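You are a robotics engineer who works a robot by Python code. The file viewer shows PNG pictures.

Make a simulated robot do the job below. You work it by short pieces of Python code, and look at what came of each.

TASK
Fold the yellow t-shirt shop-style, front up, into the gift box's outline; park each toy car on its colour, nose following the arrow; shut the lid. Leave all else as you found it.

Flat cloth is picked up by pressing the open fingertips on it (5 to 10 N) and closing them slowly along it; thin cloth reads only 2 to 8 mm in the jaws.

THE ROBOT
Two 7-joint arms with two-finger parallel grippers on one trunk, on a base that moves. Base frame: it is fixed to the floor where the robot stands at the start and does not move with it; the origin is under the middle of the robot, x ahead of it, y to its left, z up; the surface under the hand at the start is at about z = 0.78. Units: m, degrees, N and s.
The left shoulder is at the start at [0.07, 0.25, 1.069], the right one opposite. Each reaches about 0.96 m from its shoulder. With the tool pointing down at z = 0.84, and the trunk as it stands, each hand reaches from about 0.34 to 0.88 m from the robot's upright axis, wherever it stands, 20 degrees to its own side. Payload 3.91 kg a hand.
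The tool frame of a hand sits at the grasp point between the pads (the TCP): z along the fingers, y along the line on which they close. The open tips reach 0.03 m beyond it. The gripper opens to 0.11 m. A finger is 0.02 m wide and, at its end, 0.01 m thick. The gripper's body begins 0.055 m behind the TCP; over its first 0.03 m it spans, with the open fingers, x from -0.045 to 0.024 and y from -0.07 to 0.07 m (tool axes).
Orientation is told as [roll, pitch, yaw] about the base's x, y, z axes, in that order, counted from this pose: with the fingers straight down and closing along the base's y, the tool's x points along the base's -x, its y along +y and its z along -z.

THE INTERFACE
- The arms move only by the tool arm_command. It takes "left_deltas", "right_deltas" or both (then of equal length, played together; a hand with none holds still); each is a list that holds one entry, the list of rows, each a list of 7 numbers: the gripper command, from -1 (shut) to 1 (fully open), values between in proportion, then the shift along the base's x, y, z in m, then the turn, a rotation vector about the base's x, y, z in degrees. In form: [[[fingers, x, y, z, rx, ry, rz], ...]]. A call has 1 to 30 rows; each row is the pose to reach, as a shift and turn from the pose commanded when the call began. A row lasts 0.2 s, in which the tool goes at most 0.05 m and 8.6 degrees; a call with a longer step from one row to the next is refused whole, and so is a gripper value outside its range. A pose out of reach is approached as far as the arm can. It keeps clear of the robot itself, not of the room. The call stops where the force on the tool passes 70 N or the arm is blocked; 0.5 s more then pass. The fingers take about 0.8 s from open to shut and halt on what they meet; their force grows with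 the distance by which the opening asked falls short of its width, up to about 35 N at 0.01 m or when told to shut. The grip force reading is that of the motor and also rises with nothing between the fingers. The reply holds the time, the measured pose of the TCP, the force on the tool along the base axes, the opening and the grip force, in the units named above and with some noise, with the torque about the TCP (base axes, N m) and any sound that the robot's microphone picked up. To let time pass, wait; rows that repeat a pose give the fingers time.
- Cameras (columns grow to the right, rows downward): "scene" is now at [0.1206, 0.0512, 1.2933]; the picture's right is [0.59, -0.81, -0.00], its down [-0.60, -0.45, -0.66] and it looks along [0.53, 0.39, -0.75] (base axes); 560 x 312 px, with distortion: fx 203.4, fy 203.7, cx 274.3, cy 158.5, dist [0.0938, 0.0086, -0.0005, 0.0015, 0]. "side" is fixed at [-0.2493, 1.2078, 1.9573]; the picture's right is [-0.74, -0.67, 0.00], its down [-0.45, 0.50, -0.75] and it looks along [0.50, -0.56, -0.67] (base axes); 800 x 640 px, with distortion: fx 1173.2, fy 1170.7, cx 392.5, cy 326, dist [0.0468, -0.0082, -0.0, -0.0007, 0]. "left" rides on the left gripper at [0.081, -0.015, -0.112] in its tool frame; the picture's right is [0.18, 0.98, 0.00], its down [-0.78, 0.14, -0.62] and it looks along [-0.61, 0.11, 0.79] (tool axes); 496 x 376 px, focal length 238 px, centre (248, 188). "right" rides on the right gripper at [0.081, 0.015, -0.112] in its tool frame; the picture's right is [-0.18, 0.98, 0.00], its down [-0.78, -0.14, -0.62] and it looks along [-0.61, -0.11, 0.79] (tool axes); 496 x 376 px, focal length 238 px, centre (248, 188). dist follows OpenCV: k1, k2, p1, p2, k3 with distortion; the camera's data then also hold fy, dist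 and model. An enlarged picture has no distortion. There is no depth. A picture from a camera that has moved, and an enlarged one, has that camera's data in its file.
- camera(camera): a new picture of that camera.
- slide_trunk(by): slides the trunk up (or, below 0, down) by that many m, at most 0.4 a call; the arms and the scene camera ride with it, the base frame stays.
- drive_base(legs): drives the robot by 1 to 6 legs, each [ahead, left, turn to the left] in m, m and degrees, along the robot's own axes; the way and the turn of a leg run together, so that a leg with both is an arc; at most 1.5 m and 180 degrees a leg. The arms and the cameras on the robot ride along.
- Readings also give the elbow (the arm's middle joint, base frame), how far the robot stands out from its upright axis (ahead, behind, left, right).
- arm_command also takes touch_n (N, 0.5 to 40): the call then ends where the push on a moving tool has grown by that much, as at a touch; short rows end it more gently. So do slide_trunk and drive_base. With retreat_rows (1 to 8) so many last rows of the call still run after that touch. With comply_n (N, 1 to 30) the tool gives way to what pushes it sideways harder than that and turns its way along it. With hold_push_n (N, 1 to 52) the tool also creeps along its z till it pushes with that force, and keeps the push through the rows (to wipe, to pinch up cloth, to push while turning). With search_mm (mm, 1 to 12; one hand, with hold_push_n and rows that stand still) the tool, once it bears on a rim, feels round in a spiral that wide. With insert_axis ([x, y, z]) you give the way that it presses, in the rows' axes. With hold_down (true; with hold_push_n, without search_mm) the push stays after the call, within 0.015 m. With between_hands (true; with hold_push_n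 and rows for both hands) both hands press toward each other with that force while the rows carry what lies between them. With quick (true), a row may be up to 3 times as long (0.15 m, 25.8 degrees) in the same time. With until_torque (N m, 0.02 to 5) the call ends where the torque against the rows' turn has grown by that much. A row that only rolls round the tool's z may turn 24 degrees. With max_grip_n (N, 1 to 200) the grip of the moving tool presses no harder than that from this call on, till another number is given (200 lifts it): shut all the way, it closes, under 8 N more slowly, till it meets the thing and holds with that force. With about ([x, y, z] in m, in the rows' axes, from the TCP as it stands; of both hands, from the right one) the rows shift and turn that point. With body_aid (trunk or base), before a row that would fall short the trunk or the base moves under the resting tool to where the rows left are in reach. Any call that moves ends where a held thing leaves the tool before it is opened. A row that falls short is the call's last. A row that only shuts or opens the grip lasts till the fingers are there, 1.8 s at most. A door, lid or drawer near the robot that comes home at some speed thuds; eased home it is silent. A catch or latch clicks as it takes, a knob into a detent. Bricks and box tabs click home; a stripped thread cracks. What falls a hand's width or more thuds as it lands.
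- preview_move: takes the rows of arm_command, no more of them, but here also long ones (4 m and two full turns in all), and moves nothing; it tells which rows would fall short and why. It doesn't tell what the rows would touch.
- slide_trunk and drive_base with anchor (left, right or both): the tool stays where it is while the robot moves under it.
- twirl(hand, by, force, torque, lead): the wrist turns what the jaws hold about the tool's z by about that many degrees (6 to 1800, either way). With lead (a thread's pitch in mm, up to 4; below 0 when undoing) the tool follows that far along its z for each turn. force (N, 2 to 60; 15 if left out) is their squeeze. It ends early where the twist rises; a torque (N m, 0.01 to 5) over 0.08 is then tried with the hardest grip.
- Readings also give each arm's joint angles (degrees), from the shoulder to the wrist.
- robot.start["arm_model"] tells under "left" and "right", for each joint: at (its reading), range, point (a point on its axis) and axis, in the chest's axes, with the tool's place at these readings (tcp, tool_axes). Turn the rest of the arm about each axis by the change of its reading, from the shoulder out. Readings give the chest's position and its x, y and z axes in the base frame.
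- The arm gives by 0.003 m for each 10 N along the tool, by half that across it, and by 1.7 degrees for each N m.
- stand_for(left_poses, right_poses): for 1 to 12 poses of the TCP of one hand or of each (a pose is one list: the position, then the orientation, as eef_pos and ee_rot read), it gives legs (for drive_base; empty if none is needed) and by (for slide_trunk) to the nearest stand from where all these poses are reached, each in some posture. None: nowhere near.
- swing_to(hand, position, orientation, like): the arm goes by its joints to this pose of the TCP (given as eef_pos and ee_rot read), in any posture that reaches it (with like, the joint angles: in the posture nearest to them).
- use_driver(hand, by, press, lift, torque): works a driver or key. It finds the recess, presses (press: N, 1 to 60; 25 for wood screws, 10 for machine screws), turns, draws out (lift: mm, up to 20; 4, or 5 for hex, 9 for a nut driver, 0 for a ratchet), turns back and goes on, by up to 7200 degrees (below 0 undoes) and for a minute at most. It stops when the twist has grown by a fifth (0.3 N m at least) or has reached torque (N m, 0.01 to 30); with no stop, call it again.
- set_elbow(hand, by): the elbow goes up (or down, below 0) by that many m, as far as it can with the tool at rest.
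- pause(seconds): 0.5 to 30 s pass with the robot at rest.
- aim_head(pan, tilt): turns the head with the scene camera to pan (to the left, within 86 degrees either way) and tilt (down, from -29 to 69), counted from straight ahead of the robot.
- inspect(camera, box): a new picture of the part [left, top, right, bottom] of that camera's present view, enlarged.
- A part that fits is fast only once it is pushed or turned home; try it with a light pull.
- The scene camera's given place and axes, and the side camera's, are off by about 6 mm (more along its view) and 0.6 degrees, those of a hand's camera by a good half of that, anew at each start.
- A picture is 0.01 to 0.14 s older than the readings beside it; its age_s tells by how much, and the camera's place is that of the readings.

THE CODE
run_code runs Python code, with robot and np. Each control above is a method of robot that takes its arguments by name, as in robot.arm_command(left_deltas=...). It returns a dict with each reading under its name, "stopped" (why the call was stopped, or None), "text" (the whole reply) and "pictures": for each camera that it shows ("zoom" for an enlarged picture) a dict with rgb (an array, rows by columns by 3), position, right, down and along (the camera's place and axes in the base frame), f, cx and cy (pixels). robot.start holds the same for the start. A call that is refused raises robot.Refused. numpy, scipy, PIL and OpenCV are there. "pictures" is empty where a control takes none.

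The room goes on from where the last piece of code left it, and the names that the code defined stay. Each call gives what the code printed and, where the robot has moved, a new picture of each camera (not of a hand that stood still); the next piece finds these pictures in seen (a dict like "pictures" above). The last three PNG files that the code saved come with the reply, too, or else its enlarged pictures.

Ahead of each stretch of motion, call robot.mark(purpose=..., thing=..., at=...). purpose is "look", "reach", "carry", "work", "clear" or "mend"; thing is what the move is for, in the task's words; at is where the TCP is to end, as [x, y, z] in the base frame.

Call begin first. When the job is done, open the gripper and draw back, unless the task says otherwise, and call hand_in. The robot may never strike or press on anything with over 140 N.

Request:
begin()

```text
The code runs in /workdir/runs/start0.
time_s: 0.0
left_eef_pos: [0.4265, 0.4764, 0.9461]
left_ee_rot: [0.0, 0.0, 0.4]
left_contact_force: [0.0, 0.0, 0.0]
left_torque: [0.0, 0.0, 0.0]
left_finger_gap: 0.11
left_gripper_force: 0.1
left_joint angles: [126.5, 88.0, -115.9, 119.5, 96.1, -98.5, 32.1]
left_elbow: [0.1008, 0.649, 1.0808]
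right_eef_pos: [0.5478, 0.0554, 0.9349]
right_ee_rot: [-0.3, -0.4, -0.3]
right_contact_force: [0.0, 0.0, 0.0]
right_torque: [0.0, 0.0, 0.0]
right_finger_gap: 0.11
right_gripper_force: 0.0
right_joint angles: [90.9, 10.7, -82.6, 91.7, 90.5, -97.7, 81.3]
right_elbow: [0.4671, -0.305, 1.0781]
trunk travel left (down, up): [-0.504, 0.436]
robot x, y, heading: [-0.0016, 0.0013, 0.0]
stands out: [0.59, 0.29, 0.72, 0.37]
chest position: [0.0034, 0.002, 1.069]
chest axes: [[1.0, 0.0, -0.0034], [0.0, 1.0, -0.0019], [0.0034, 0.0019, 1.0]]
head pan, tilt: [36.4, 48.5]
at 0 s; pictures: scene, right, left, side
```

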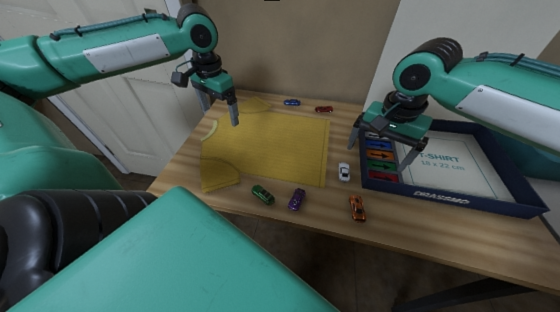

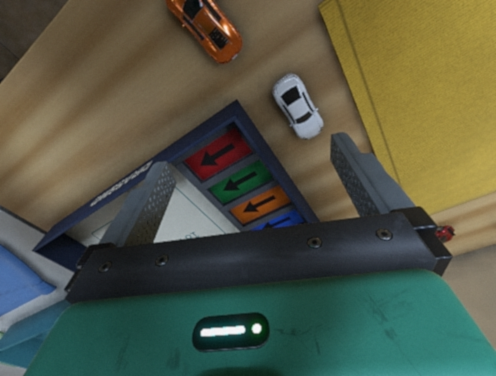

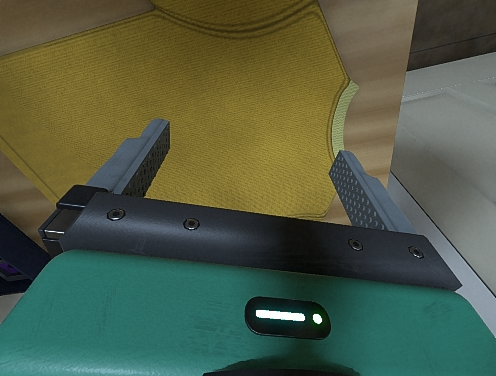

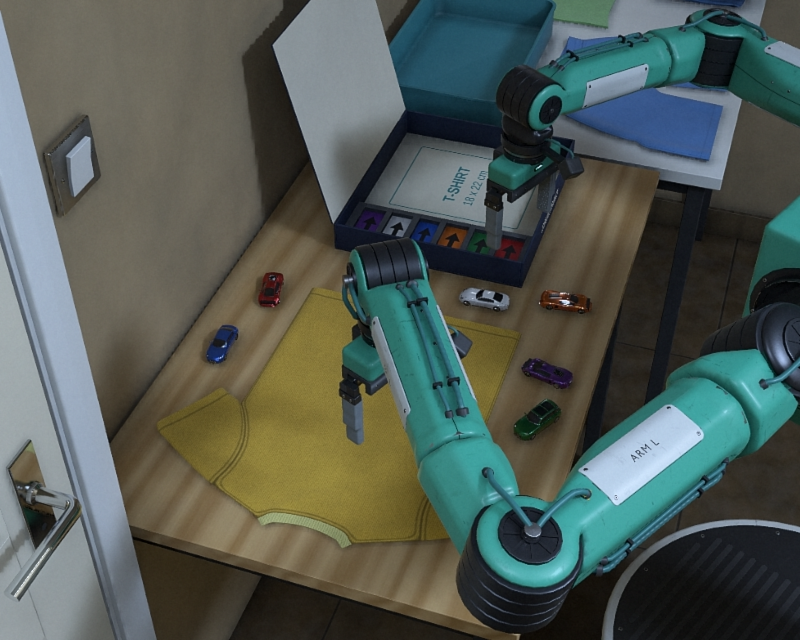

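```python
import numpy as np, cv2, json
from PIL import Image
print(robot.start.keys())
for k,v in robot.start['pictures'].items():
    print(k, {a:(b if a!='rgb' else b.shape) for a,b in v.items()})
print(robot.start['arm_model'])
r=robot.inspect(camera='side', box=[260,0,620,300])
print(r['text'])
r2=robot.inspect(camera='side', box=[130,260,620,620])
r3=robot.inspect(camera='scene', box=[340,100,560,230])
```

```text
dict_keys(['stopped', 'text', 'time_s', 'left_eef_pos', 'left_ee_rot', 'left_contact_force', 'left_torque', 'left_finger_gap', 'left_gripper_force', 'left_joint angles', 'left_elbow', 'right_eef_pos', 'right_ee_rot', 'right_contact_force', 'right_torque', 'right_finger_gap', 'right_gripper_force', 'right_joint angles', 'right_elbow', 'trunk travel left (down, up)', 'robot x, y, heading', 'stands out', 'chest position', 'chest axes', 'head pan, tilt', 'pictures', 'arm_model'])
scene {'position': array([0.1206, 0.0512, 1.2933]), 'right': array([ 5.932e-01, -8.050e-01, -5.000e-04]), 'down': array([-0.6049, -0.4453, -0.6601]), 'along': array([ 0.5312,  0.3919, -0.7511]), 'f': 203.4, 'cx': 274.3, 'cy': 158.5, 'fy': 203.7, 'dist': array([ 0.0938,  0.0086, -0.0005,  0.0015,  0.    ]), 'model': 'radial', 'age_s': 0.073, 'rgb': (312, 560, 3)}
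right {'position': array([0.4668, 0.0717, 1.0463]), 'right': array([ 0.1825,  0.9832, -0.0046]), 'down': array([ 0.7712, -0.1402,  0.6209]), 'along': array([ 0.6098, -0.1168, -0.7838]), 'f': 238.4, 'cx': 248.0, 'cy': 188.0, 'age_s': 0.083, 'rgb': (376, 496, 3)}
left {'position': array([0.3444, 0.4614, 1.0596]), 'right': array([-0.1857,  0.9826,  0.001 ]), 'down': array([0.7753, 0.1459, 0.6145]), 'along': array([ 0.6036,  0.1149, -0.789 ]), 'f': 238.4, 'cx': 248.0, 'cy': 188.0, 'age_s': 0.099, 'rgb': (376, 496, 3)}
side {'position': array([-0.2493,  1.2078,  1.9573]), 'right': array([-0.7448, -0.6672,  0.    ]), 'down': array([-0.445 ,  0.4968, -0.7451]), 'along': array([ 0.4972, -0.555 , -0.667 ]), 'f': 1173.2, 'cx': 392.5, 'cy': 326.0, 'fy': 1170.7, 'dist': array([ 0.0468, -0.0082, -0.    , -0.0007,  0.    ]), 'model': 'radial', 'age_s': 0.071, 'rgb': (640, 800, 3)}
{'left': {'at': [126.47, 87.98, -115.9, 119.47, 96.06, -98.48, 32.08], 'range': [[-66.0, 170.0], [-23.0, 147.0], [-147.0, 147.0], [2.0, 144.0], [-164.0, 164.0], [-115.0, 115.0], [-172.0, 172.0]], 'point': [[0.0664, 0.1724, 0.0009], [0.0664, 0.248, 0.001], [0.0698, 0.3679, 0.0038], [0.0973, 0.6471, 0.0139], [0.2071, 0.6026, 0.034], [0.4187, 0.4719, 0.072], [0.419, 0.4722, 0.017]], 'axis': [[0.0, -1.0, -0.0019], [-0.5971, -0.0015, 0.8022], [-0.0283, -0.9993, -0.0229], [0.187, 0.0172, -0.9822], [-0.841, 0.5196, -0.151], [-0.5246, -0.8513, -0.0073], [-0.0068, -0.0043, 1.0]], 'slides': [False, False, False, False, False, False, False], 'tcp': [0.42, 0.4727, -0.118], 'tool_axes': [[-0.9999, -0.0077, -0.0069], [-0.0077, 1.0, 0.0043], [0.0068, 0.0043, -1.0]]}, 'right': {'at': [90.87, 10.7, -82.58, 91.74, 90.46, -97.69, 81.34], 'range': [[-66.0, 170.0], [-23.0, 147.0], [-147.0, 147.0], [2.0, 144.0], [-164.0, 164.0],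 [-115.0, 115.0], [-172.0, 172.0]], 'point': [[0.0664, -0.1764, 0.0002], [0.0664, -0.252, 0.0001], [0.1843, -0.2743, 0.0022], [0.463, -0.3068, 0.0099], [0.5007, -0.194, 0.0262], [0.5389, 0.0524, 0.0599], [0.5397, 0.0523, 0.0049]], 'axis': [[0.0, -1.0, -0.0019], [0.0186, 0.0019, -0.9998], [0.9825, -0.1857, 0.0179], [-0.0424, -0.1288, 0.9908], [0.1517, 0.9793, 0.1338], [0.9878, -0.1549, 0.0141], [0.0139, -0.0022, -0.9999]], 'slides': [False, False, False, False, False, False, False], 'tcp': [0.5415, 0.052, -0.1301], 'tool_axes': [[-0.9999, 0.0044, -0.0139], [0.0044, 1.0, -0.0021], [0.0139, -0.0022, -0.9999]]}}
2.14 times; it has an f, cx and cy of its own
at 0 s; pictures: 002_zoom.png, 003_zoom.png, 004_zoom.png
```

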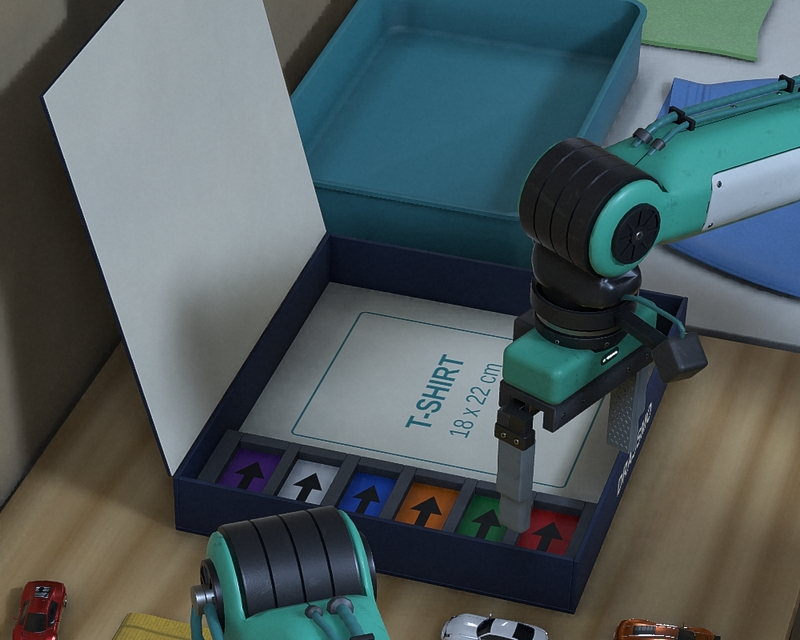

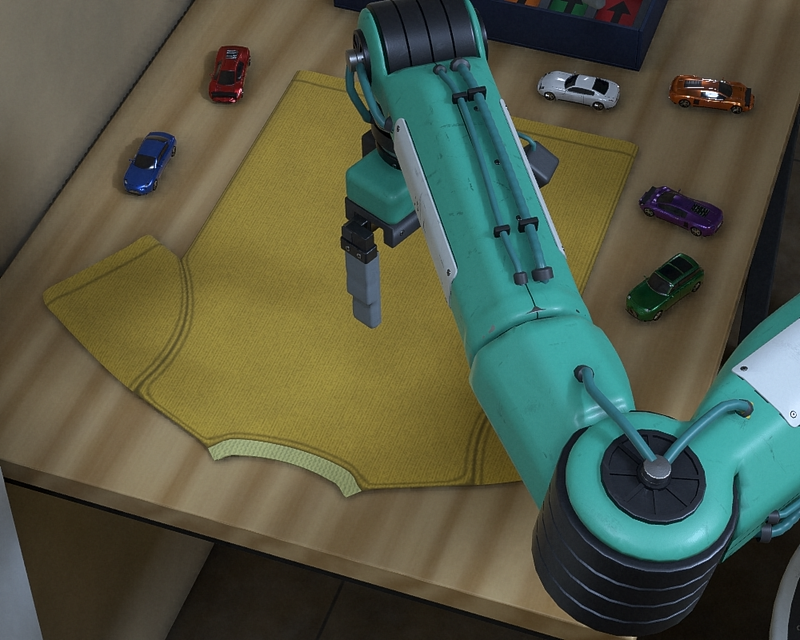

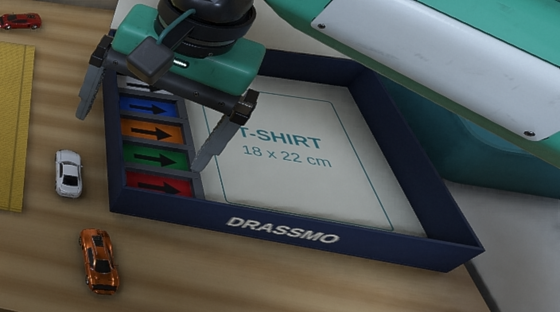

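```python
def proj(c,P):
    P=np.asarray(P,float); d=P-np.asarray(c['position'])
    x=d@np.asarray(c['right']); y=d@np.asarray(c['down']); z=d@np.asarray(c['along'])
    x=x/z; y=y/z
    if c.get('dist') is not None:
        k1,k2,p1,p2,k3=c['dist']; r2=x*x+y*y
        g=1+k1*r2+k2*r2*r2+k3*r2**3
        x,y=x*g+2*p1*x*y+p2*(r2+2*x*x), y*g+p1*(r2+2*y*y)+2*p2*x*y
    u=c['f']*x+c['cx']; v=c.get('fy',c['f'])*y+c['cy']
    return np.stack([np.where(z>0,u,-1e4),np.where(z>0,v,-1e4)],-1)
def ray(c,uv):
    K=np.array([[c['f'],0,c['cx']],[0,c.get('fy',c['f']),c['cy']],[0,0,1.]])
    D=np.asarray(c['dist'],float) if c.get('dist') is not None else np.zeros(5)
    p=cv2.undistortPointsIter(np.array([[uv]],float),K,D,None,None,(3,50,1e-9))[0,0]
    d=p[0]*np.asarray(c['right'])+p[1]*np.asarray(c['down'])+np.asarray(c['along'])
    return np.asarray(c['position'],float), d/np.linalg.norm(d)
def hit(c,uv,z):
    o,d=ray(c,uv); return o+d*(z-o[2])/d[2]
def tri(obs):
    A=np.zeros((3,3));b=np.zeros(3)
    rs=[ray(c,uv) for c,uv in obs]
    for o,d in rs:
        M=np.eye(3)-np.outer(d,d);A+=M;b+=M@o
    p=np.linalg.solve(A,b)
    return p,[round(float(np.linalg.norm(np.cross(p-o,d))),4) for o,d in rs]
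def ortho(c,z,xr,yr,ppm=1000,grid=0.05,name=None,gain=1.0):
    # picture: up = +x, left = +y
    H=int(round((xr[1]-xr[0])*ppm));W=int(round((yr[1]-yr[0])*ppm))
    X=xr[1]-(np.arange(H))/ppm;Y=yr[1]-(np.arange(W))/ppm
    P=np.stack([np.repeat(X[:,None],W,1),np.repeat(Y[None],H,0),np.full((H,W),z)],-1)
    uv=proj(c,P).astype(np.float32)
    im=cv2.remap(np.ascontiguousarray(c['rgb']),uv[...,0],uv[...,1],cv2.INTER_CUBIC)
    im=np.clip(im.astype(float)*gain,0,255).astype(np.uint8)
    if grid:
        ov=im.copy()
        for x in np.arange(np.ceil(xr[0]/grid)*grid,xr[1]+1e-9,grid):
            r=int(round((xr[1]-x)*ppm)); cv2.line(ov,(0,r),(W,r),(255,255,255),1)
        for y in np.arange(np.ceil(yr[0]/grid)*grid,yr[1]+1e-9,grid):
            q=int(round((yr[1]-y)*ppm)); cv2.line(ov,(q,0),(q,H),(255,255,255),1)
        im=cv2.addWeighted(im,0.75,ov,0.25,0)
        for x in np.arange(np.ceil(xr[0]/grid)*grid,xr[1]+1e-9,grid):
            r=int(round((xr[1]-x)*ppm)); cv2.putText(im,'%.2f'%x,(2,r-2),cv2.FONT_HERSHEY_SIMPLEX,0.38,(0,255,255),1)
        for y in np.arange(np.ceil(yr[0]/grid)*grid,yr[1]+1e-9,grid):
            q=int(round((yr[1]-y)*ppm)); cv2.putText(im,'%.2f'%y,(q+2,11),cv2.FONT_HERSHEY_SIMPLEX,0.38,(0,255,255),1)
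    if name: Image.fromarray(im).save(name)
    return im
S0=robot.start['pictures']
ortho(S0['side'],0.78,(0.2,0.95),(-0.45,0.75),name='o_side.png',gain=1.4)
ortho(S0['scene'],0.78,(0.2,0.95),(-0.45,0.75),name='o_scene.png',gain=1.4)
Z_box=r['pictures']['zoom'];Z_shirt=r2['pictures']['zoom'];Z_sc=r3['pictures']['zoom']
print({a:b for a,b in Z_box.items() if a!='rgb'})
```

```text
{'position': array([-0.2493,  1.2078,  1.9573]), 'right': array([-0.7448, -0.6672,  0.    ]), 'down': array([-0.445 ,  0.4968, -0.7451]), 'along': array([ 0.4972, -0.555 , -0.667 ]), 'f': 2506.6, 'cx': 298.6, 'cy': 695.4, 'age_s': 0.071}
at 0 s; pictures: o_side.png, o_scene.png
```

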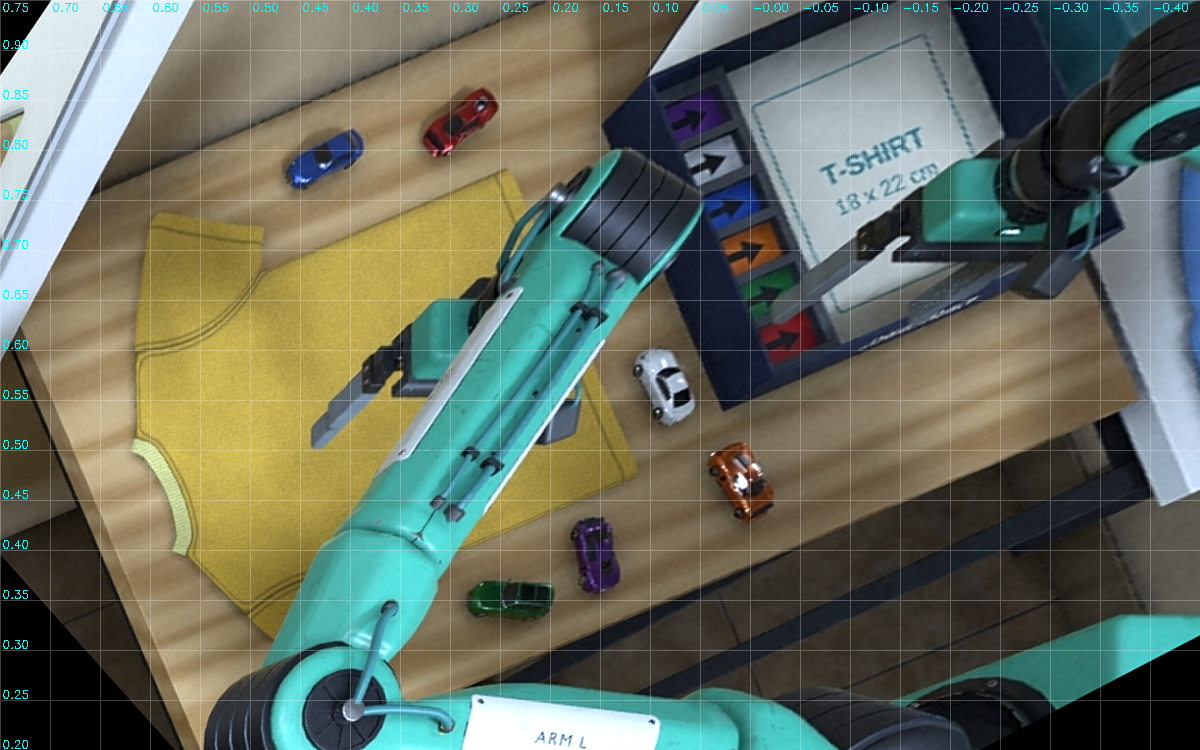

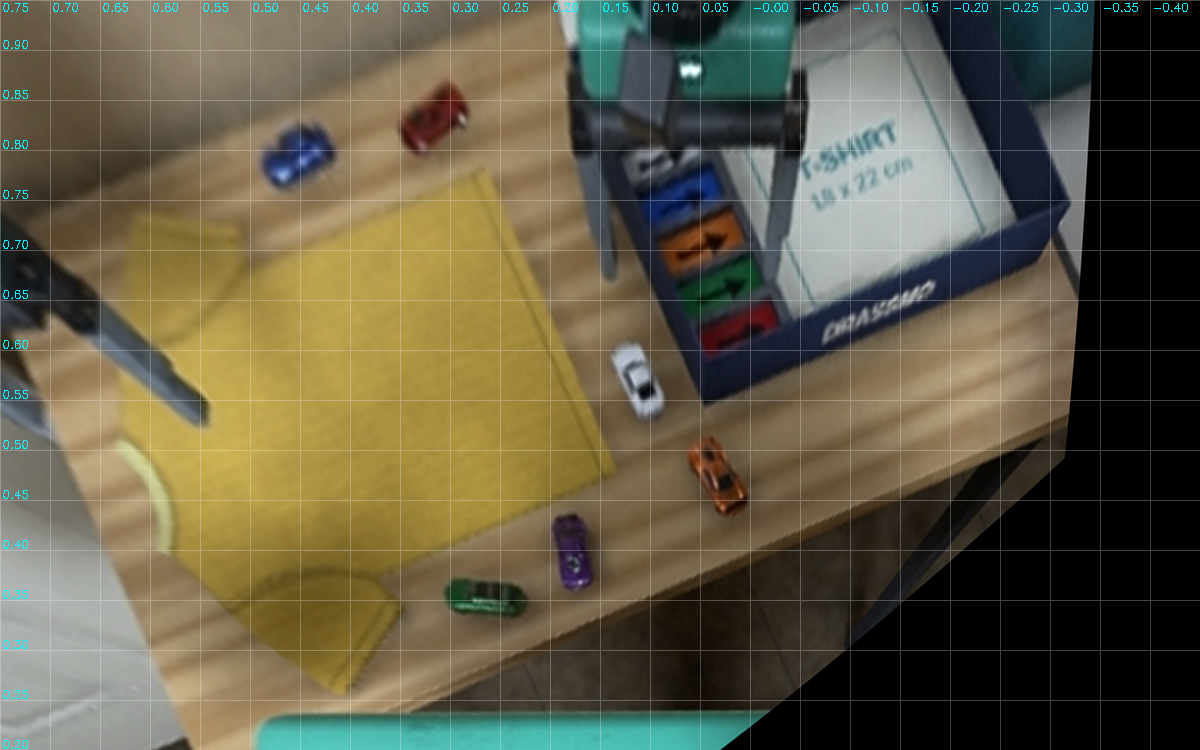

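```python
zs={}
zs['collar']=robot.inspect(camera='side', box=[235,470,385,590])['pictures']['zoom']
zs['collarL']=robot.inspect(camera='left', box=[250,20,430,220])['pictures']['zoom']
zs['shirt_sc']=robot.inspect(camera='scene', box=[185,85,345,205])['pictures']['zoom']
```

```text
at 0 s; pictures: 005_zoom.png, 006_zoom.png, 007_zoom.png
```

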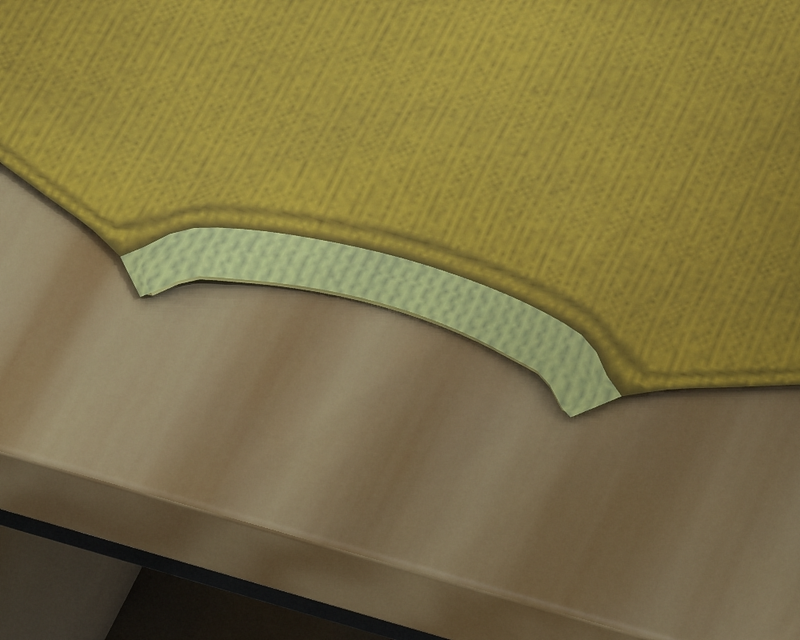

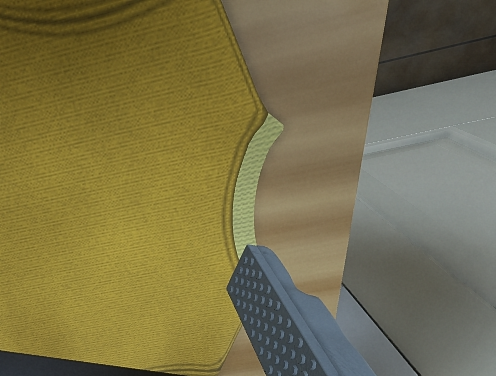

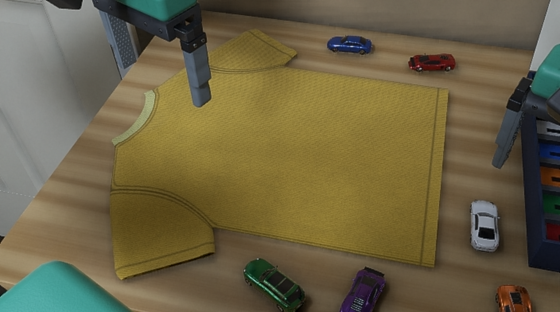

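```python
zs['rb']=robot.inspect(camera='side', box=[180,262,315,370])['pictures']['zoom']
zs['wo']=robot.inspect(camera='side', box=[455,245,595,355])['pictures']['zoom']
zs['pg']=robot.inspect(camera='side', box=[475,345,610,450])['pictures']['zoom']
```

```text
at 0 s; pictures: 008_zoom.png, 009_zoom.png, 010_zoom.png
```

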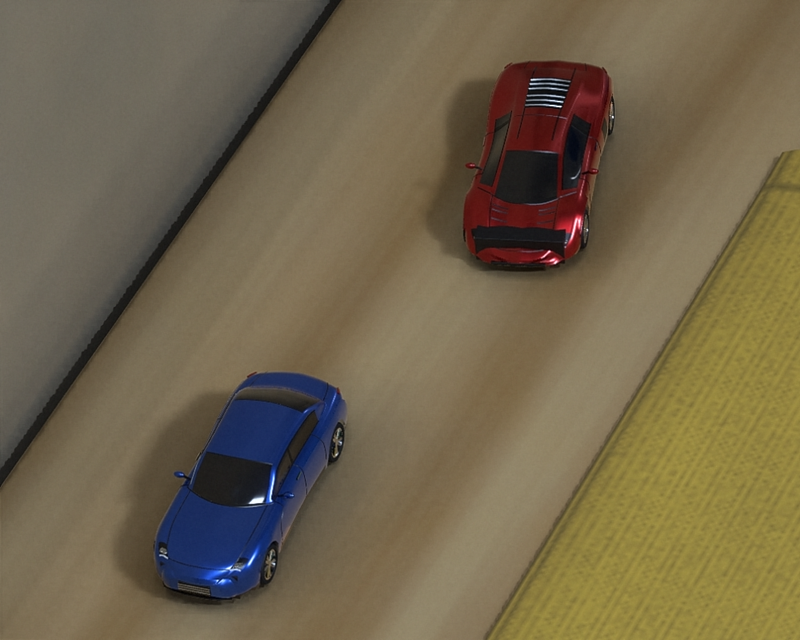

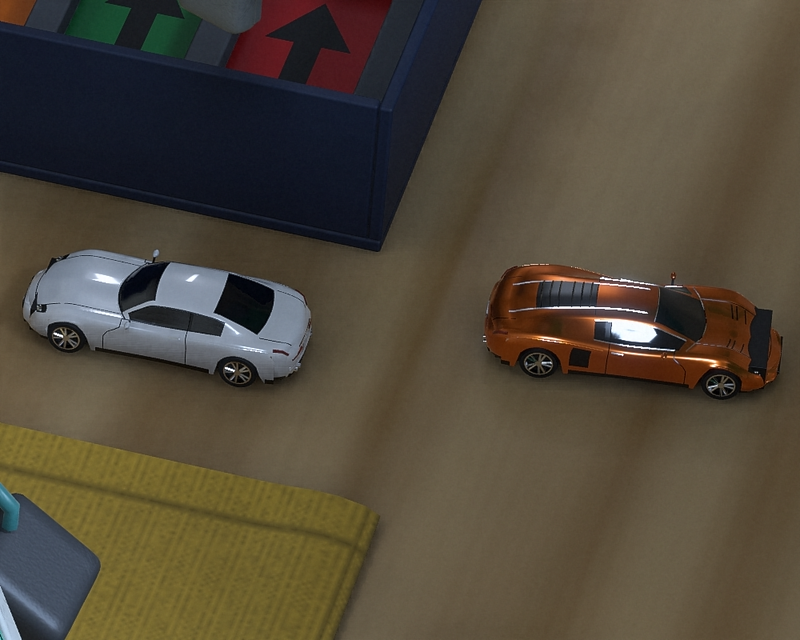

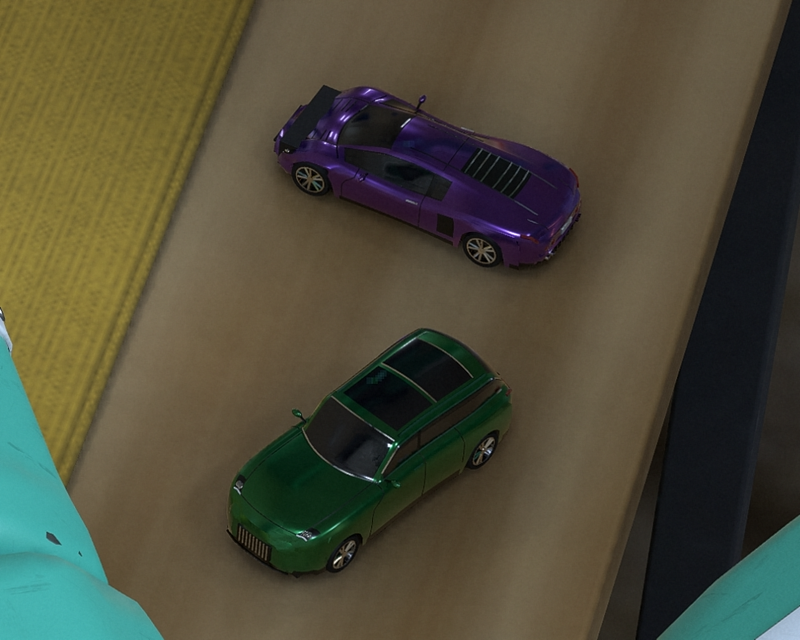

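```python
zs['sc_a']=robot.inspect(camera='scene', box=[180,145,275,200])['pictures']['zoom']
zs['sc_b']=robot.inspect(camera='scene', box=[235,85,345,145])['pictures']['zoom']
zs['sc_c']=robot.inspect(camera='scene', box=[300,150,420,225])['pictures']['zoom']
```

```text
at 0 s; pictures: 011_zoom.png, 012_zoom.png, 013_zoom.png
```

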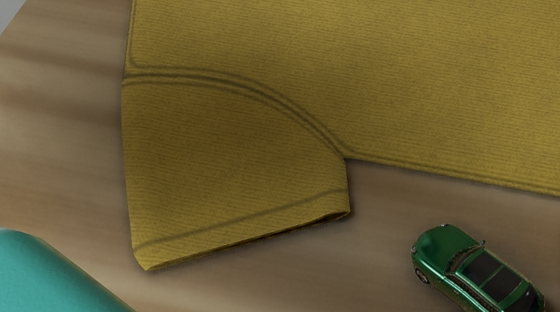

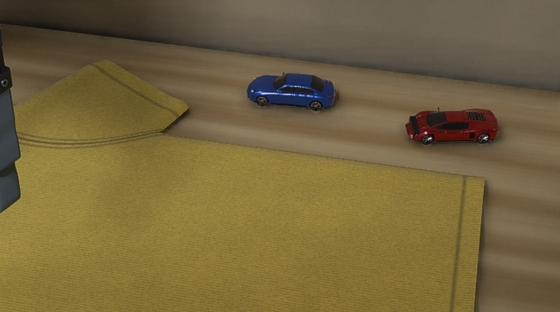

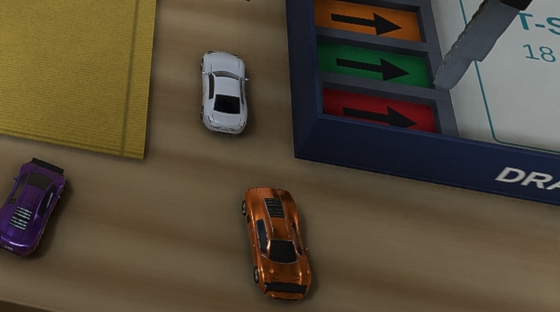

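```python
zs['r_a']=robot.inspect(camera='right', box=[150,0,380,240])['pictures']['zoom']
zs['s_lid']=robot.inspect(camera='side', box=[255,0,435,260])['pictures']['zoom']
zs['s_bays']=robot.inspect(camera='side', box=[325,150,545,300])['pictures']['zoom']
```

```text
at 0 s; pictures: 014_zoom.png, 015_zoom.png, 016_zoom.png
```

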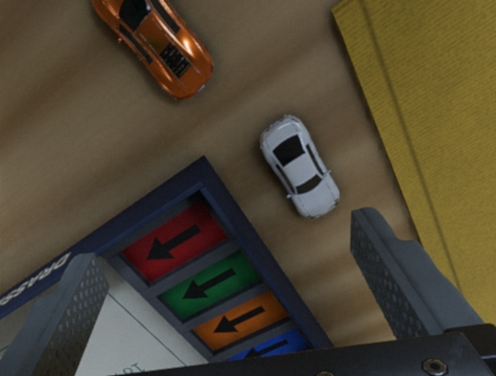

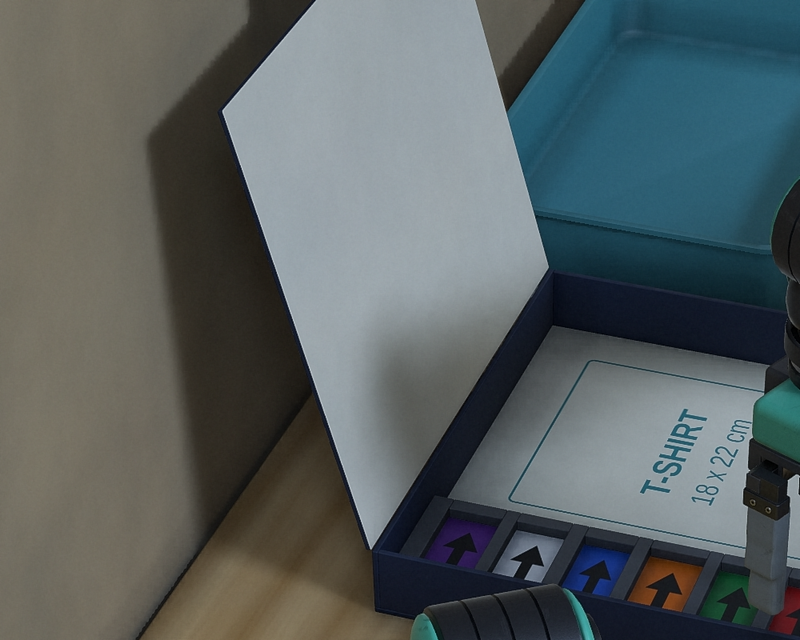

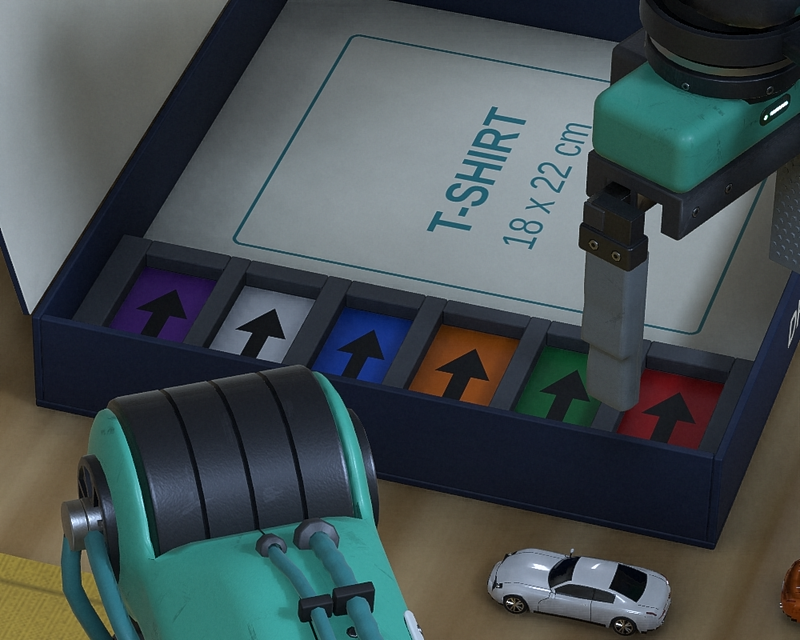

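```python
from scipy.optimize import least_squares
from scipy.spatial.transform import Rotation as Rot
def corr(c,p):
    R=Rot.from_rotvec(p[3:6]).as_matrix(); d=dict(c)
    d['position']=np.asarray(c['position'])+p[:3]
    for k in('right','down','along'): d[k]=R@np.asarray(c[k])
    return d
OBS=[]
def ob(cam,c,**k):
    for n,uv in k.items(): OBS.append((cam,c,n,uv))
ob('side',Z_shirt,E=(43,296),F=(147,235),G=(181,260),H=(298,70),I=(638,146))
ob('side',zs['collar'],ctf=(140,296),cbf=(121,256),ctn=(571,417),cbn=(621,396))
ob('side',zs['wo'],bFL=(380,250),tFL=(386,105))
ob('side',Z_box,tFR=(688,297))
ob('side',zs['s_bays'],aP=(176,290),aW=(274,309),aB=(373,329),aO=(477,349),aG=(577,370),aR=(686,392),oFL=(231,243),oFR=(353,34),oNL=(700,335))
ob('scene',zs['sc_b'],E=(105,60),F=(189,107),G=(163,132),H=(485,177))
ob('scene',zs['sc_c'],I=(144,158),bFL=(296,157),aO=(400,26),aG=(409,73),aR=(417,124))
ob('scene',zs['sc_a'],L=(146,270),K=(351,211),J=(344,156))
ob('scene',zs['shirt_sc'],ctn=(112,139))
ob('scene',Z_sc,tFR=(485,250),oNR=(396,230),oFR=(332,101),aB=(171,111))
ob('right',zs['r_a'],I=(332,11),tFL=(204,155),aR=(147,258),aG=(182,297),aO=(212,331))
ob('left',zs['collarL'],ctn=(284,128),cbn=(269,113))
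cams=['side','scene','right','left']
names=sorted(set(o[2] for o in OBS))
P0={}
for cam,c,n,uv in OBS: P0.setdefault(n,hit(c,uv,0.83 if n[0]=='t' else 0.782))
sig={'side':(0.007,0.6),'scene':(0.007,0.6),'right':(0.004,0.4),'left':(0.004,0.4)}
cloth=['E','F','G','H','I','J','K','L','ctf','cbf','ctn','cbn']
def res(x):
    C={c:x[6*i:6*i+6] for i,c in enumerate(cams)}
    P={n:x[24+3*i:27+3*i] for i,n in enumerate(names)}
    zt,za,zo=x[-3:]
    r=[]
    for cam,c,n,uv in OBS: r+=list((proj(corr(c,C[cam]),P[n])-uv)/1.5)
    for c in cams: r+=list(C[c][:3]/sig[c][0])+list(C[c][3:]/np.radians(sig[c][1]))
    for n in names:
        if n in cloth: r.append((P[n][2]-zt-0.004)/0.002)
        if n[0]=='a': r.append((P[n][2]-za)/0.0003)
        if n[0]=='o': r.append((P[n][2]-zo)/0.0003)
    r.append((P['bFL'][2]-zt)/0.0005); r.append((P['tFL'][2]-P['tFR'][2])/0.0005)
    r+=list((P['tFL'][:2]-P['bFL'][:2])/0.0007)
    r.append((zt-0.78)/0.01); r.append((zo-zt-0.003)/0.003)
    return np.array(r)
x0=np.r_[np.zeros(24),np.concatenate([P0[n] for n in names]),0.78,0.785,0.783]
s=least_squares(res,x0,loss='soft_l1')
CC={c:s.x[6*i:6*i+6] for i,c in enumerate(cams)}
PT={n:s.x[24+3*i:27+3*i] for i,n in enumerate(names)}
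np.set_printoptions(precision=4,suppress=True,linewidth=150)
print(s.x[-3:],np.sqrt(np.mean(res(s.x)**2)))
for c in cams: print(c,CC[c][:3],np.degrees(CC[c][3:]))
def ang(a,b): d=PT[b]-PT[a]; return np.degrees(np.arctan2(d[1],d[0])),np.linalg.norm(d)
for a,b in [('I','H'),('oNL','oFL'),('oNR','oFR'),('oFR','oFL'),('tFR','tFL'),('aR','aP'),('L','E'),('J','G'),('ctn','ctf'),('I','J'),('H','G')]: print(a,b,ang(a,b))
for n in names: print(n,PT[n])
```

```text
[0.7807 0.7977 0.7848] 1.5038393423454204
side [-0.0021  0.0011 -0.0014] [ 0.4215 -0.3282  0.1904]
scene [-0.002   0.      0.0025] [ 0.3349 -0.0144 -0.2484]
right [-0.0025  0.0009 -0.0001] [0.152  0.5037 0.2507]
left [ 0.0064 -0.0013 -0.0003] [-0.0762 -0.1685 -0.0674]
I H (np.float64(23.244452797773025), np.float64(0.331117485623363))
oNL oFL (np.float64(23.03586553465821), np.float64(0.22426659334393512))
oNR oFR (np.float64(23.31819281889062), np.float64(0.22185462178903623))
oFR oFL (np.float64(113.08429672723922), np.float64(0.184341567723385))
tFR tFL (np.float64(112.79443337203764), np.float64(0.3593759908195496))
aR aP (np.float64(22.97105558743679), np.float64(0.2374551853417153))
L E (np.float64(23.129562149557728), np.float64(0.5218932262675378))
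J G (np.float64(22.79037862959447), np.float64(0.33766327222771314))
ctn ctf (np.float64(22.750983057529336), np.float64(0.1087018866144551))
I J (np.float64(113.92095873915412), np.float64(0.2650771113345704))
H G (np.float64(112.50005241453968), np.float64(0.26239987366944306))
E [0.7359 0.6118 0.7848]
F [0.7223 0.5073 0.7854]
G [0.6818 0.5053 0.7836]
H [0.7822 0.2629 0.7847]
I [0.478  0.1322 0.7828]
J [0.3705 0.3745 0.7847]
K [0.3452 0.3462 0.7847]
L [0.256  0.4068 0.7847]
aB [0.7388 0.0413 0.7977]
aG [0.6511 0.0046 0.7977]
aO [0.6941 0.0227 0.7978]
aP [0.8245 0.0787 0.7977]
aR [ 0.6059 -0.0139  0.7978]
aW [0.7816 0.06   0.7977]
bFL [0.5426 0.0459 0.7807]
cbf [0.514  0.6305 0.7847]
cbn [0.3967 0.5818 0.7852]
ctf [0.5019 0.6357 0.7847]
ctn [0.4017 0.5936 0.7848]
oFL [0.8421 0.0225 0.7848]
oFR [ 0.9144 -0.1471  0.7849]
oNL [ 0.6357 -0.0653  0.7848]
oNR [ 0.7106 -0.2349  0.7848]
tFL [0.543  0.047  0.8314]
tFR [ 0.6822 -0.2843  0.8314]
at 0 s; pictures: none, as the robot has not moved
```

```python
TH=23.0
RT=Rot.from_euler('z',TH,degrees=True).as_matrix()
def T2B(p): return np.asarray(p,float)@RT.T
def B2T(p): return np.asarray(p,float)@RT
for n in names: print(n,B2T(PT[n]))
def toT(c):
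    d=dict(c)
    for k in('position','right','down','along'): d[k]=B2T(c[k])
    return d
def cam(name,c): return toT(corr(c,CC[name])) if name in('side','scene') else toT(c)
sd=cam('side',S0['side']); sc=cam('scene',S0['scene'])
ortho(sd,0.784,(0.3,1.05),(-0.65,0.6),name='o_side.png',gain=1.4)
ortho(sc,0.784,(0.3,1.05),(-0.65,0.6),name='o_scene.png',gain=1.4)
zl=cam('side',zs['s_lid'])
print('back-left top',hit(zl,(372,549),0.8314),'bottom',hit(zl,(375,611),0.7807),'back-right top',hit(zl,(552,270),0.8314))
o,d=ray(zl,(222,110)); v0=hit(zl,(372,549),0.8314)[1]
print('lid top-left corner',o+d*(v0-o[1])/d[1])
for h in('left','right'): print(h,B2T(robot.start[h+'_eef_pos']),B2T(robot.start[h+'_elbow']))
```

```text
E [0.9164 0.2756 0.7848]
F [0.8631 0.1847 0.7854]
G [0.825  0.1988 0.7836]
H [ 0.8227 -0.0636  0.7847]
I [ 0.4916 -0.065   0.7828]
J [0.4874 0.2    0.7847]
K [0.4531 0.1838 0.7847]
L [0.3946 0.2744 0.7847]
aB [ 0.6962 -0.2506  0.7977]
aG [ 0.6012 -0.2502  0.7977]
aO [ 0.6477 -0.2503  0.7978]
aP [ 0.7898 -0.2497  0.7977]
aR [ 0.5523 -0.2496  0.7978]
aW [ 0.743  -0.2501  0.7977]
bFL [ 0.5174 -0.1697  0.7807]
cbf [0.7195 0.3795 0.7847]
cbn [0.5925 0.3806 0.7852]
ctf [0.7104 0.389  0.7847]
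ctn [0.6017 0.3895 0.7848]
oFL [ 0.7839 -0.3083  0.7848]
oFR [ 0.7842 -0.4927  0.7849]
oNL [ 0.5596 -0.3085  0.7848]
oNR [ 0.5623 -0.4939  0.7848]
tFL [ 0.5182 -0.1689  0.8314]
tFR [ 0.5169 -0.5283  0.8314]
back-left top [ 0.8279 -0.1712  0.8314] bottom [ 0.8281 -0.1711  0.7807] back-right top [ 0.8253 -0.5286  0.8314]
lid top-left corner [ 0.9079 -0.1712  1.1312]
left [0.5787 0.2719 0.9461] [0.3464 0.558  1.0808]
right [ 0.5259 -0.163   0.9349] [ 0.3108 -0.4633  1.0781]
at 0 s; pictures: o_side.png, o_scene.png
```

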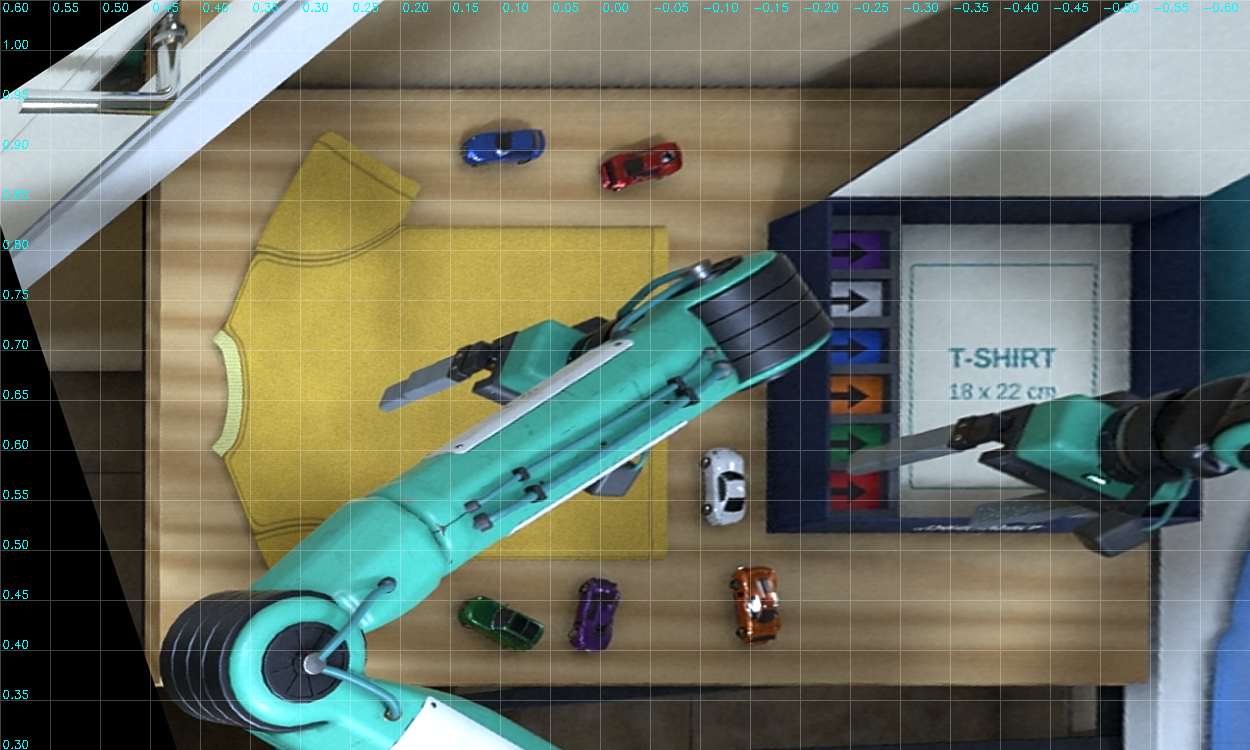

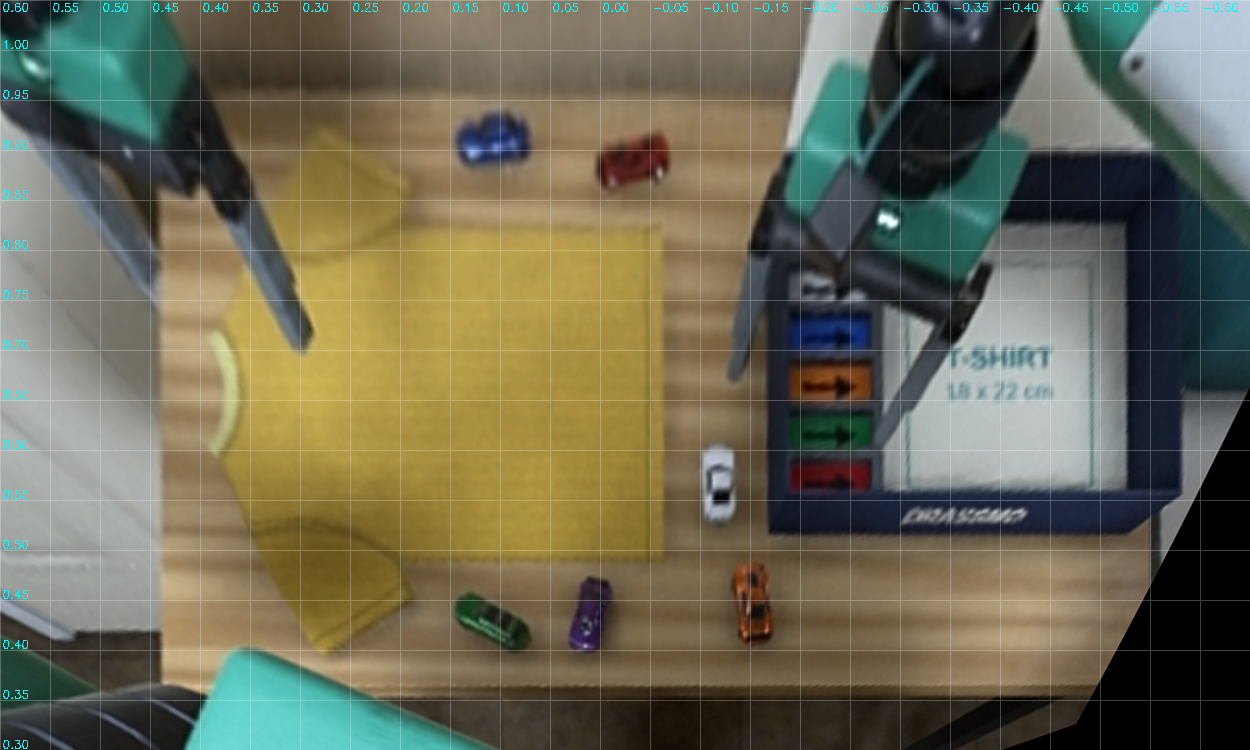

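```python
def hitu(c,uv,u):
    o,d=ray(c,uv); return o+d*(u-o[0])/d[0]
print('switch',hitu(sd,(78,165),0.96),hitu(sd,(45,150),0.965),hitu(sd,(100,178),0.965),'handle',hitu(sd,(30,495),0.95))
z=robot.inspect(camera='scene', box=[0,0,280,220])['pictures']['zoom']
AM=robot.start['arm_model']
R0=np.diag([-1.,1,-1])
def fk(h,q):
    m=AM[h]; R=np.eye(3); t=np.zeros(3); pts=[]
    for i in range(7):
        p=np.array(m['point'][i]); a=np.array(m['axis'][i]); a=a/np.linalg.norm(a)
        pts.append(R@p+t)
        Ri=Rot.from_rotvec(a*np.radians(q[i]-m['at'][i])).as_matrix()
        t=R@(p-Ri@p)+t; R=R@Ri
    return R@np.array(m['tcp'])+t, R@np.array(m['tool_axes']).T, np.array(pts)
def ik(h,p,R,q0,stance,zc=1.069):
    # p,R in the table frame; stance=(u,v,heading in the table frame)
    Rc=Rot.from_euler('z',stance[2],degrees=True).as_matrix(); c=np.array([stance[0],stance[1],zc])
    pl=Rc.T@(np.asarray(p)-c); Rl=Rc.T@R; rg=np.array(AM[h]['range'])
    def f(q):
        a,b,_=fk(h,q)
        return np.r_[(a-pl)*1000,Rot.from_matrix(b@Rl.T).as_rotvec()*200,(q-q0)*0.01]
    s=least_squares(f,np.clip(q0,rg[:,0]+3,rg[:,1]-3),bounds=(rg[:,0]+2,rg[:,1]-2))
    return s.x,np.linalg.norm(f(s.x)[:6]),fk(h,s.x)[2]@Rc.T+c
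def RotT(yaw,tu=0,tv=0):
    # hand orientation in the table frame: yaw, then fingers tipped toward +u by tu and toward +v by tv
    return (Rot.from_rotvec(np.radians([tv,-tu,0]))*Rot.from_euler('z',yaw,degrees=True)).as_matrix()@R0
qL=np.array(AM['left']['at']);qR=np.array(AM['right']['at'])
for st in [(0.07,0.10,-8),(0.07,0.10,0),(0.09,0.10,-5)]:
    print(st)
    for h,p,R in [('left',(0.875,0.265,0.813),RotT(-90)),('right',(0.80,-0.045,0.813),RotT(90)),
                  ('left',(0.60,0.265,0.82),RotT(-90,40)),('right',(0.68,-0.045,0.82),RotT(90,40)),
                  ('left',(0.437,0.265,0.813),RotT(-90)),('right',(0.51,-0.045,0.813),RotT(90)),
                  ('left',(0.71,0.265,0.82),RotT(-90,-35)),('right',(0.63,-0.045,0.82),RotT(90,-35)),
                  ('left',(0.72,0.34,0.815),RotT(180)),('right',(0.59,0.34,0.815),RotT(0)),
                  ('left',(0.72,-0.04,0.83),RotT(-179,0,30)),('right',(0.59,-0.04,0.83),RotT(0,0,30))]:
        q,e,pts=ik(h,p,R,qL if h=='left' else qR,st)
        print('  ',h,p,np.round(q),round(e,1),'elbow',np.round(pts[3],2))
```

```text
switch [0.96   0.2595 1.1905] [0.965  0.3038 1.2375] [0.965  0.2169 1.1434] handle [0.95   0.4998 0.8793]
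(0.07, 0.1, -8)
   left (0.875, 0.265, 0.813) [  91.   26. -106.   51.  100.  -79.  -58.] 0.0 elbow [0.56 0.44 1.07]
   right (0.8, -0.045, 0.813) [ 84.   7. -90.  51.  86. -86. -54.] 0.0 elbow [ 0.49 -0.25  1.03]
   left (0.6, 0.265, 0.82) [ 102.   52. -125.  135.   35.  -73.   16.] 0.0 elbow [0.47 0.6  1.12]
   right (0.68, -0.045, 0.82) [ 101.   24. -119.  109.   46.  -60.    6.] 0.0 elbow [ 0.44 -0.36  1.13]
   left (0.437, 0.265, 0.813) [ 101.   55. -118.  142.   80.  -74.    4.] 4.2 elbow [0.45 0.62 1.11]
   right (0.51, -0.045, 0.813) [ 84.  32. -94. 118.  82. -86. -12.] 0.0 elbow [ 0.42 -0.4   1.03]
   left (0.71, 0.265, 0.82) [  88.   34. -102.   68.  117. -103.  -48.] 0.0 elbow [0.54 0.49 1.06]
   right (0.63, -0.045, 0.82) [  77.   15.  -83.   70.  103. -113.  -39.] 0.0 elbow [ 0.47 -0.3   0.98]
   left (0.72, 0.34, 0.815) [  98.   51. -112.   94.   94.  -75. -131.] 0.0 elbow [0.47 0.6  1.1 ]
   right (0.59, 0.34, 0.815) [ 81. -21. -90.  64.  81. -85.  77.] 24.0 elbow [ 0.48 -0.05  1.01]
   left (0.72, -0.04, 0.83) [  92.  -13. -112.   44.   94. -103. -116.] 0.0 elbow [0.54 0.18 1.08]
   right (0.59, -0.04, 0.83) [ 70.  38. -75. 106.  92. -71.  55.] 0.0 elbow [ 0.37 -0.43  0.96]
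(0.07, 0.1, 0)
   left (0.875, 0.265, 0.813) [  89.   10. -104.   35.  101.  -81.  -66.] 0.0 elbow [0.53 0.4  1.06]
   right (0.8, -0.045, 0.813) [ 84.  21. -89.  64.  86. -86. -48.] 0.0 elbow [ 0.51 -0.28  1.03]
   left (0.6, 0.265, 0.82) [ 101.   41. -122.  129.   38.  -70.   14.] 0.0 elbow [0.44 0.6  1.12]
   right (0.68, -0.045, 0.82) [ 101.   35. -120.  115.   44.  -64.    8.] 0.0 elbow [ 0.47 -0.37  1.12]
   left (0.437, 0.265, 0.813) [ 100.   45. -114.  137.   82.  -73.    2.] 0.0 elbow [0.43 0.62 1.11]
   right (0.51, -0.045, 0.813) [ 84.  43. -94. 125.  81. -86.  -7.] 0.0 elbow [ 0.44 -0.41  1.03]
   left (0.71, 0.265, 0.82) [  87.   20. -100.   58.  115. -107.  -52.] 0.0 elbow [0.52 0.47 1.05]
   right (0.63, -0.045, 0.82) [  73.   27.  -78.   79.  103. -113.  -33.] 0.0 elbow [ 0.49 -0.32  0.97]
   left (0.72, 0.34, 0.815) [ 110.   29. -145.   73.  150.  -57.  170.] 105.8 elbow [0.47 0.53 1.18]
   right (0.59, 0.34, 0.815) [ 82. -16. -91.  65.  83. -88.  81.] 0.0 elbow [ 0.51 -0.02  1.02]
   left (0.72, -0.04, 0.83) [  83.  -21.  -90.   38.   68. -109. -123.] 14.9 elbow [0.5  0.19 1.03]
   right (0.59, -0.04, 0.83) [ 69.  50. -76. 113.  93. -67.  58.] 0.0 elbow [ 0.39 -0.45  0.98]
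(0.09, 0.1, -5)
   left (0.875, 0.265, 0.813) [  91.   24. -105.   54.  100.  -79.  -56.] 0.0 elbow [0.56 0.45 1.07]
   right (0.8, -0.045, 0.813) [ 84.  16. -90.  63.  85. -86. -48.] 0.0 elbow [ 0.51 -0.28  1.03]
   left (0.6, 0.265, 0.82) [ 102.   48. -124.  136.   35.  -74.   18.] 0.0 elbow [0.48 0.6  1.12]
   right (0.68, -0.045, 0.82) [ 101.   29. -120.  115.   44.  -63.    9.] 0.0 elbow [ 0.47 -0.37  1.13]
   left (0.437, 0.265, 0.813) [  99.   51. -115.  142.   81.  -75.    6.] 8.4 elbow [0.47 0.62 1.1 ]
   right (0.51, -0.045, 0.813) [ 84.  37. -95. 124.  81. -86.  -7.] 0.0 elbow [ 0.44 -0.41  1.03]
   left (0.71, 0.265, 0.82) [  88.   31. -102.   70.  117. -103.  -46.] 0.0 elbow [0.54 0.5  1.05]
   right (0.63, -0.045, 0.82) [  74.   22.  -79.   78.  103. -113.  -33.] 0.0 elbow [ 0.49 -0.32  0.97]
   left (0.72, 0.34, 0.815) [  98.   49. -111.   96.   94.  -75. -129.] 0.0 elbow [0.48 0.6  1.1 ]
   right (0.59, 0.34, 0.815) [ 81. -21. -90.  64.  81. -89.  81.] 3.8 elbow [ 0.51 -0.03  1.01]
   left (0.72, -0.04, 0.83) [  92.  -16. -112.   45.   95. -103. -115.] 0.0 elbow [0.54 0.18 1.08]
   right (0.59, -0.04, 0.83) [ 69.  45. -76. 112.  92. -69.  58.] 0.0 elbow [ 0.39 -0.45  0.97]
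at 0 s; pictures: 017_zoom.png
```

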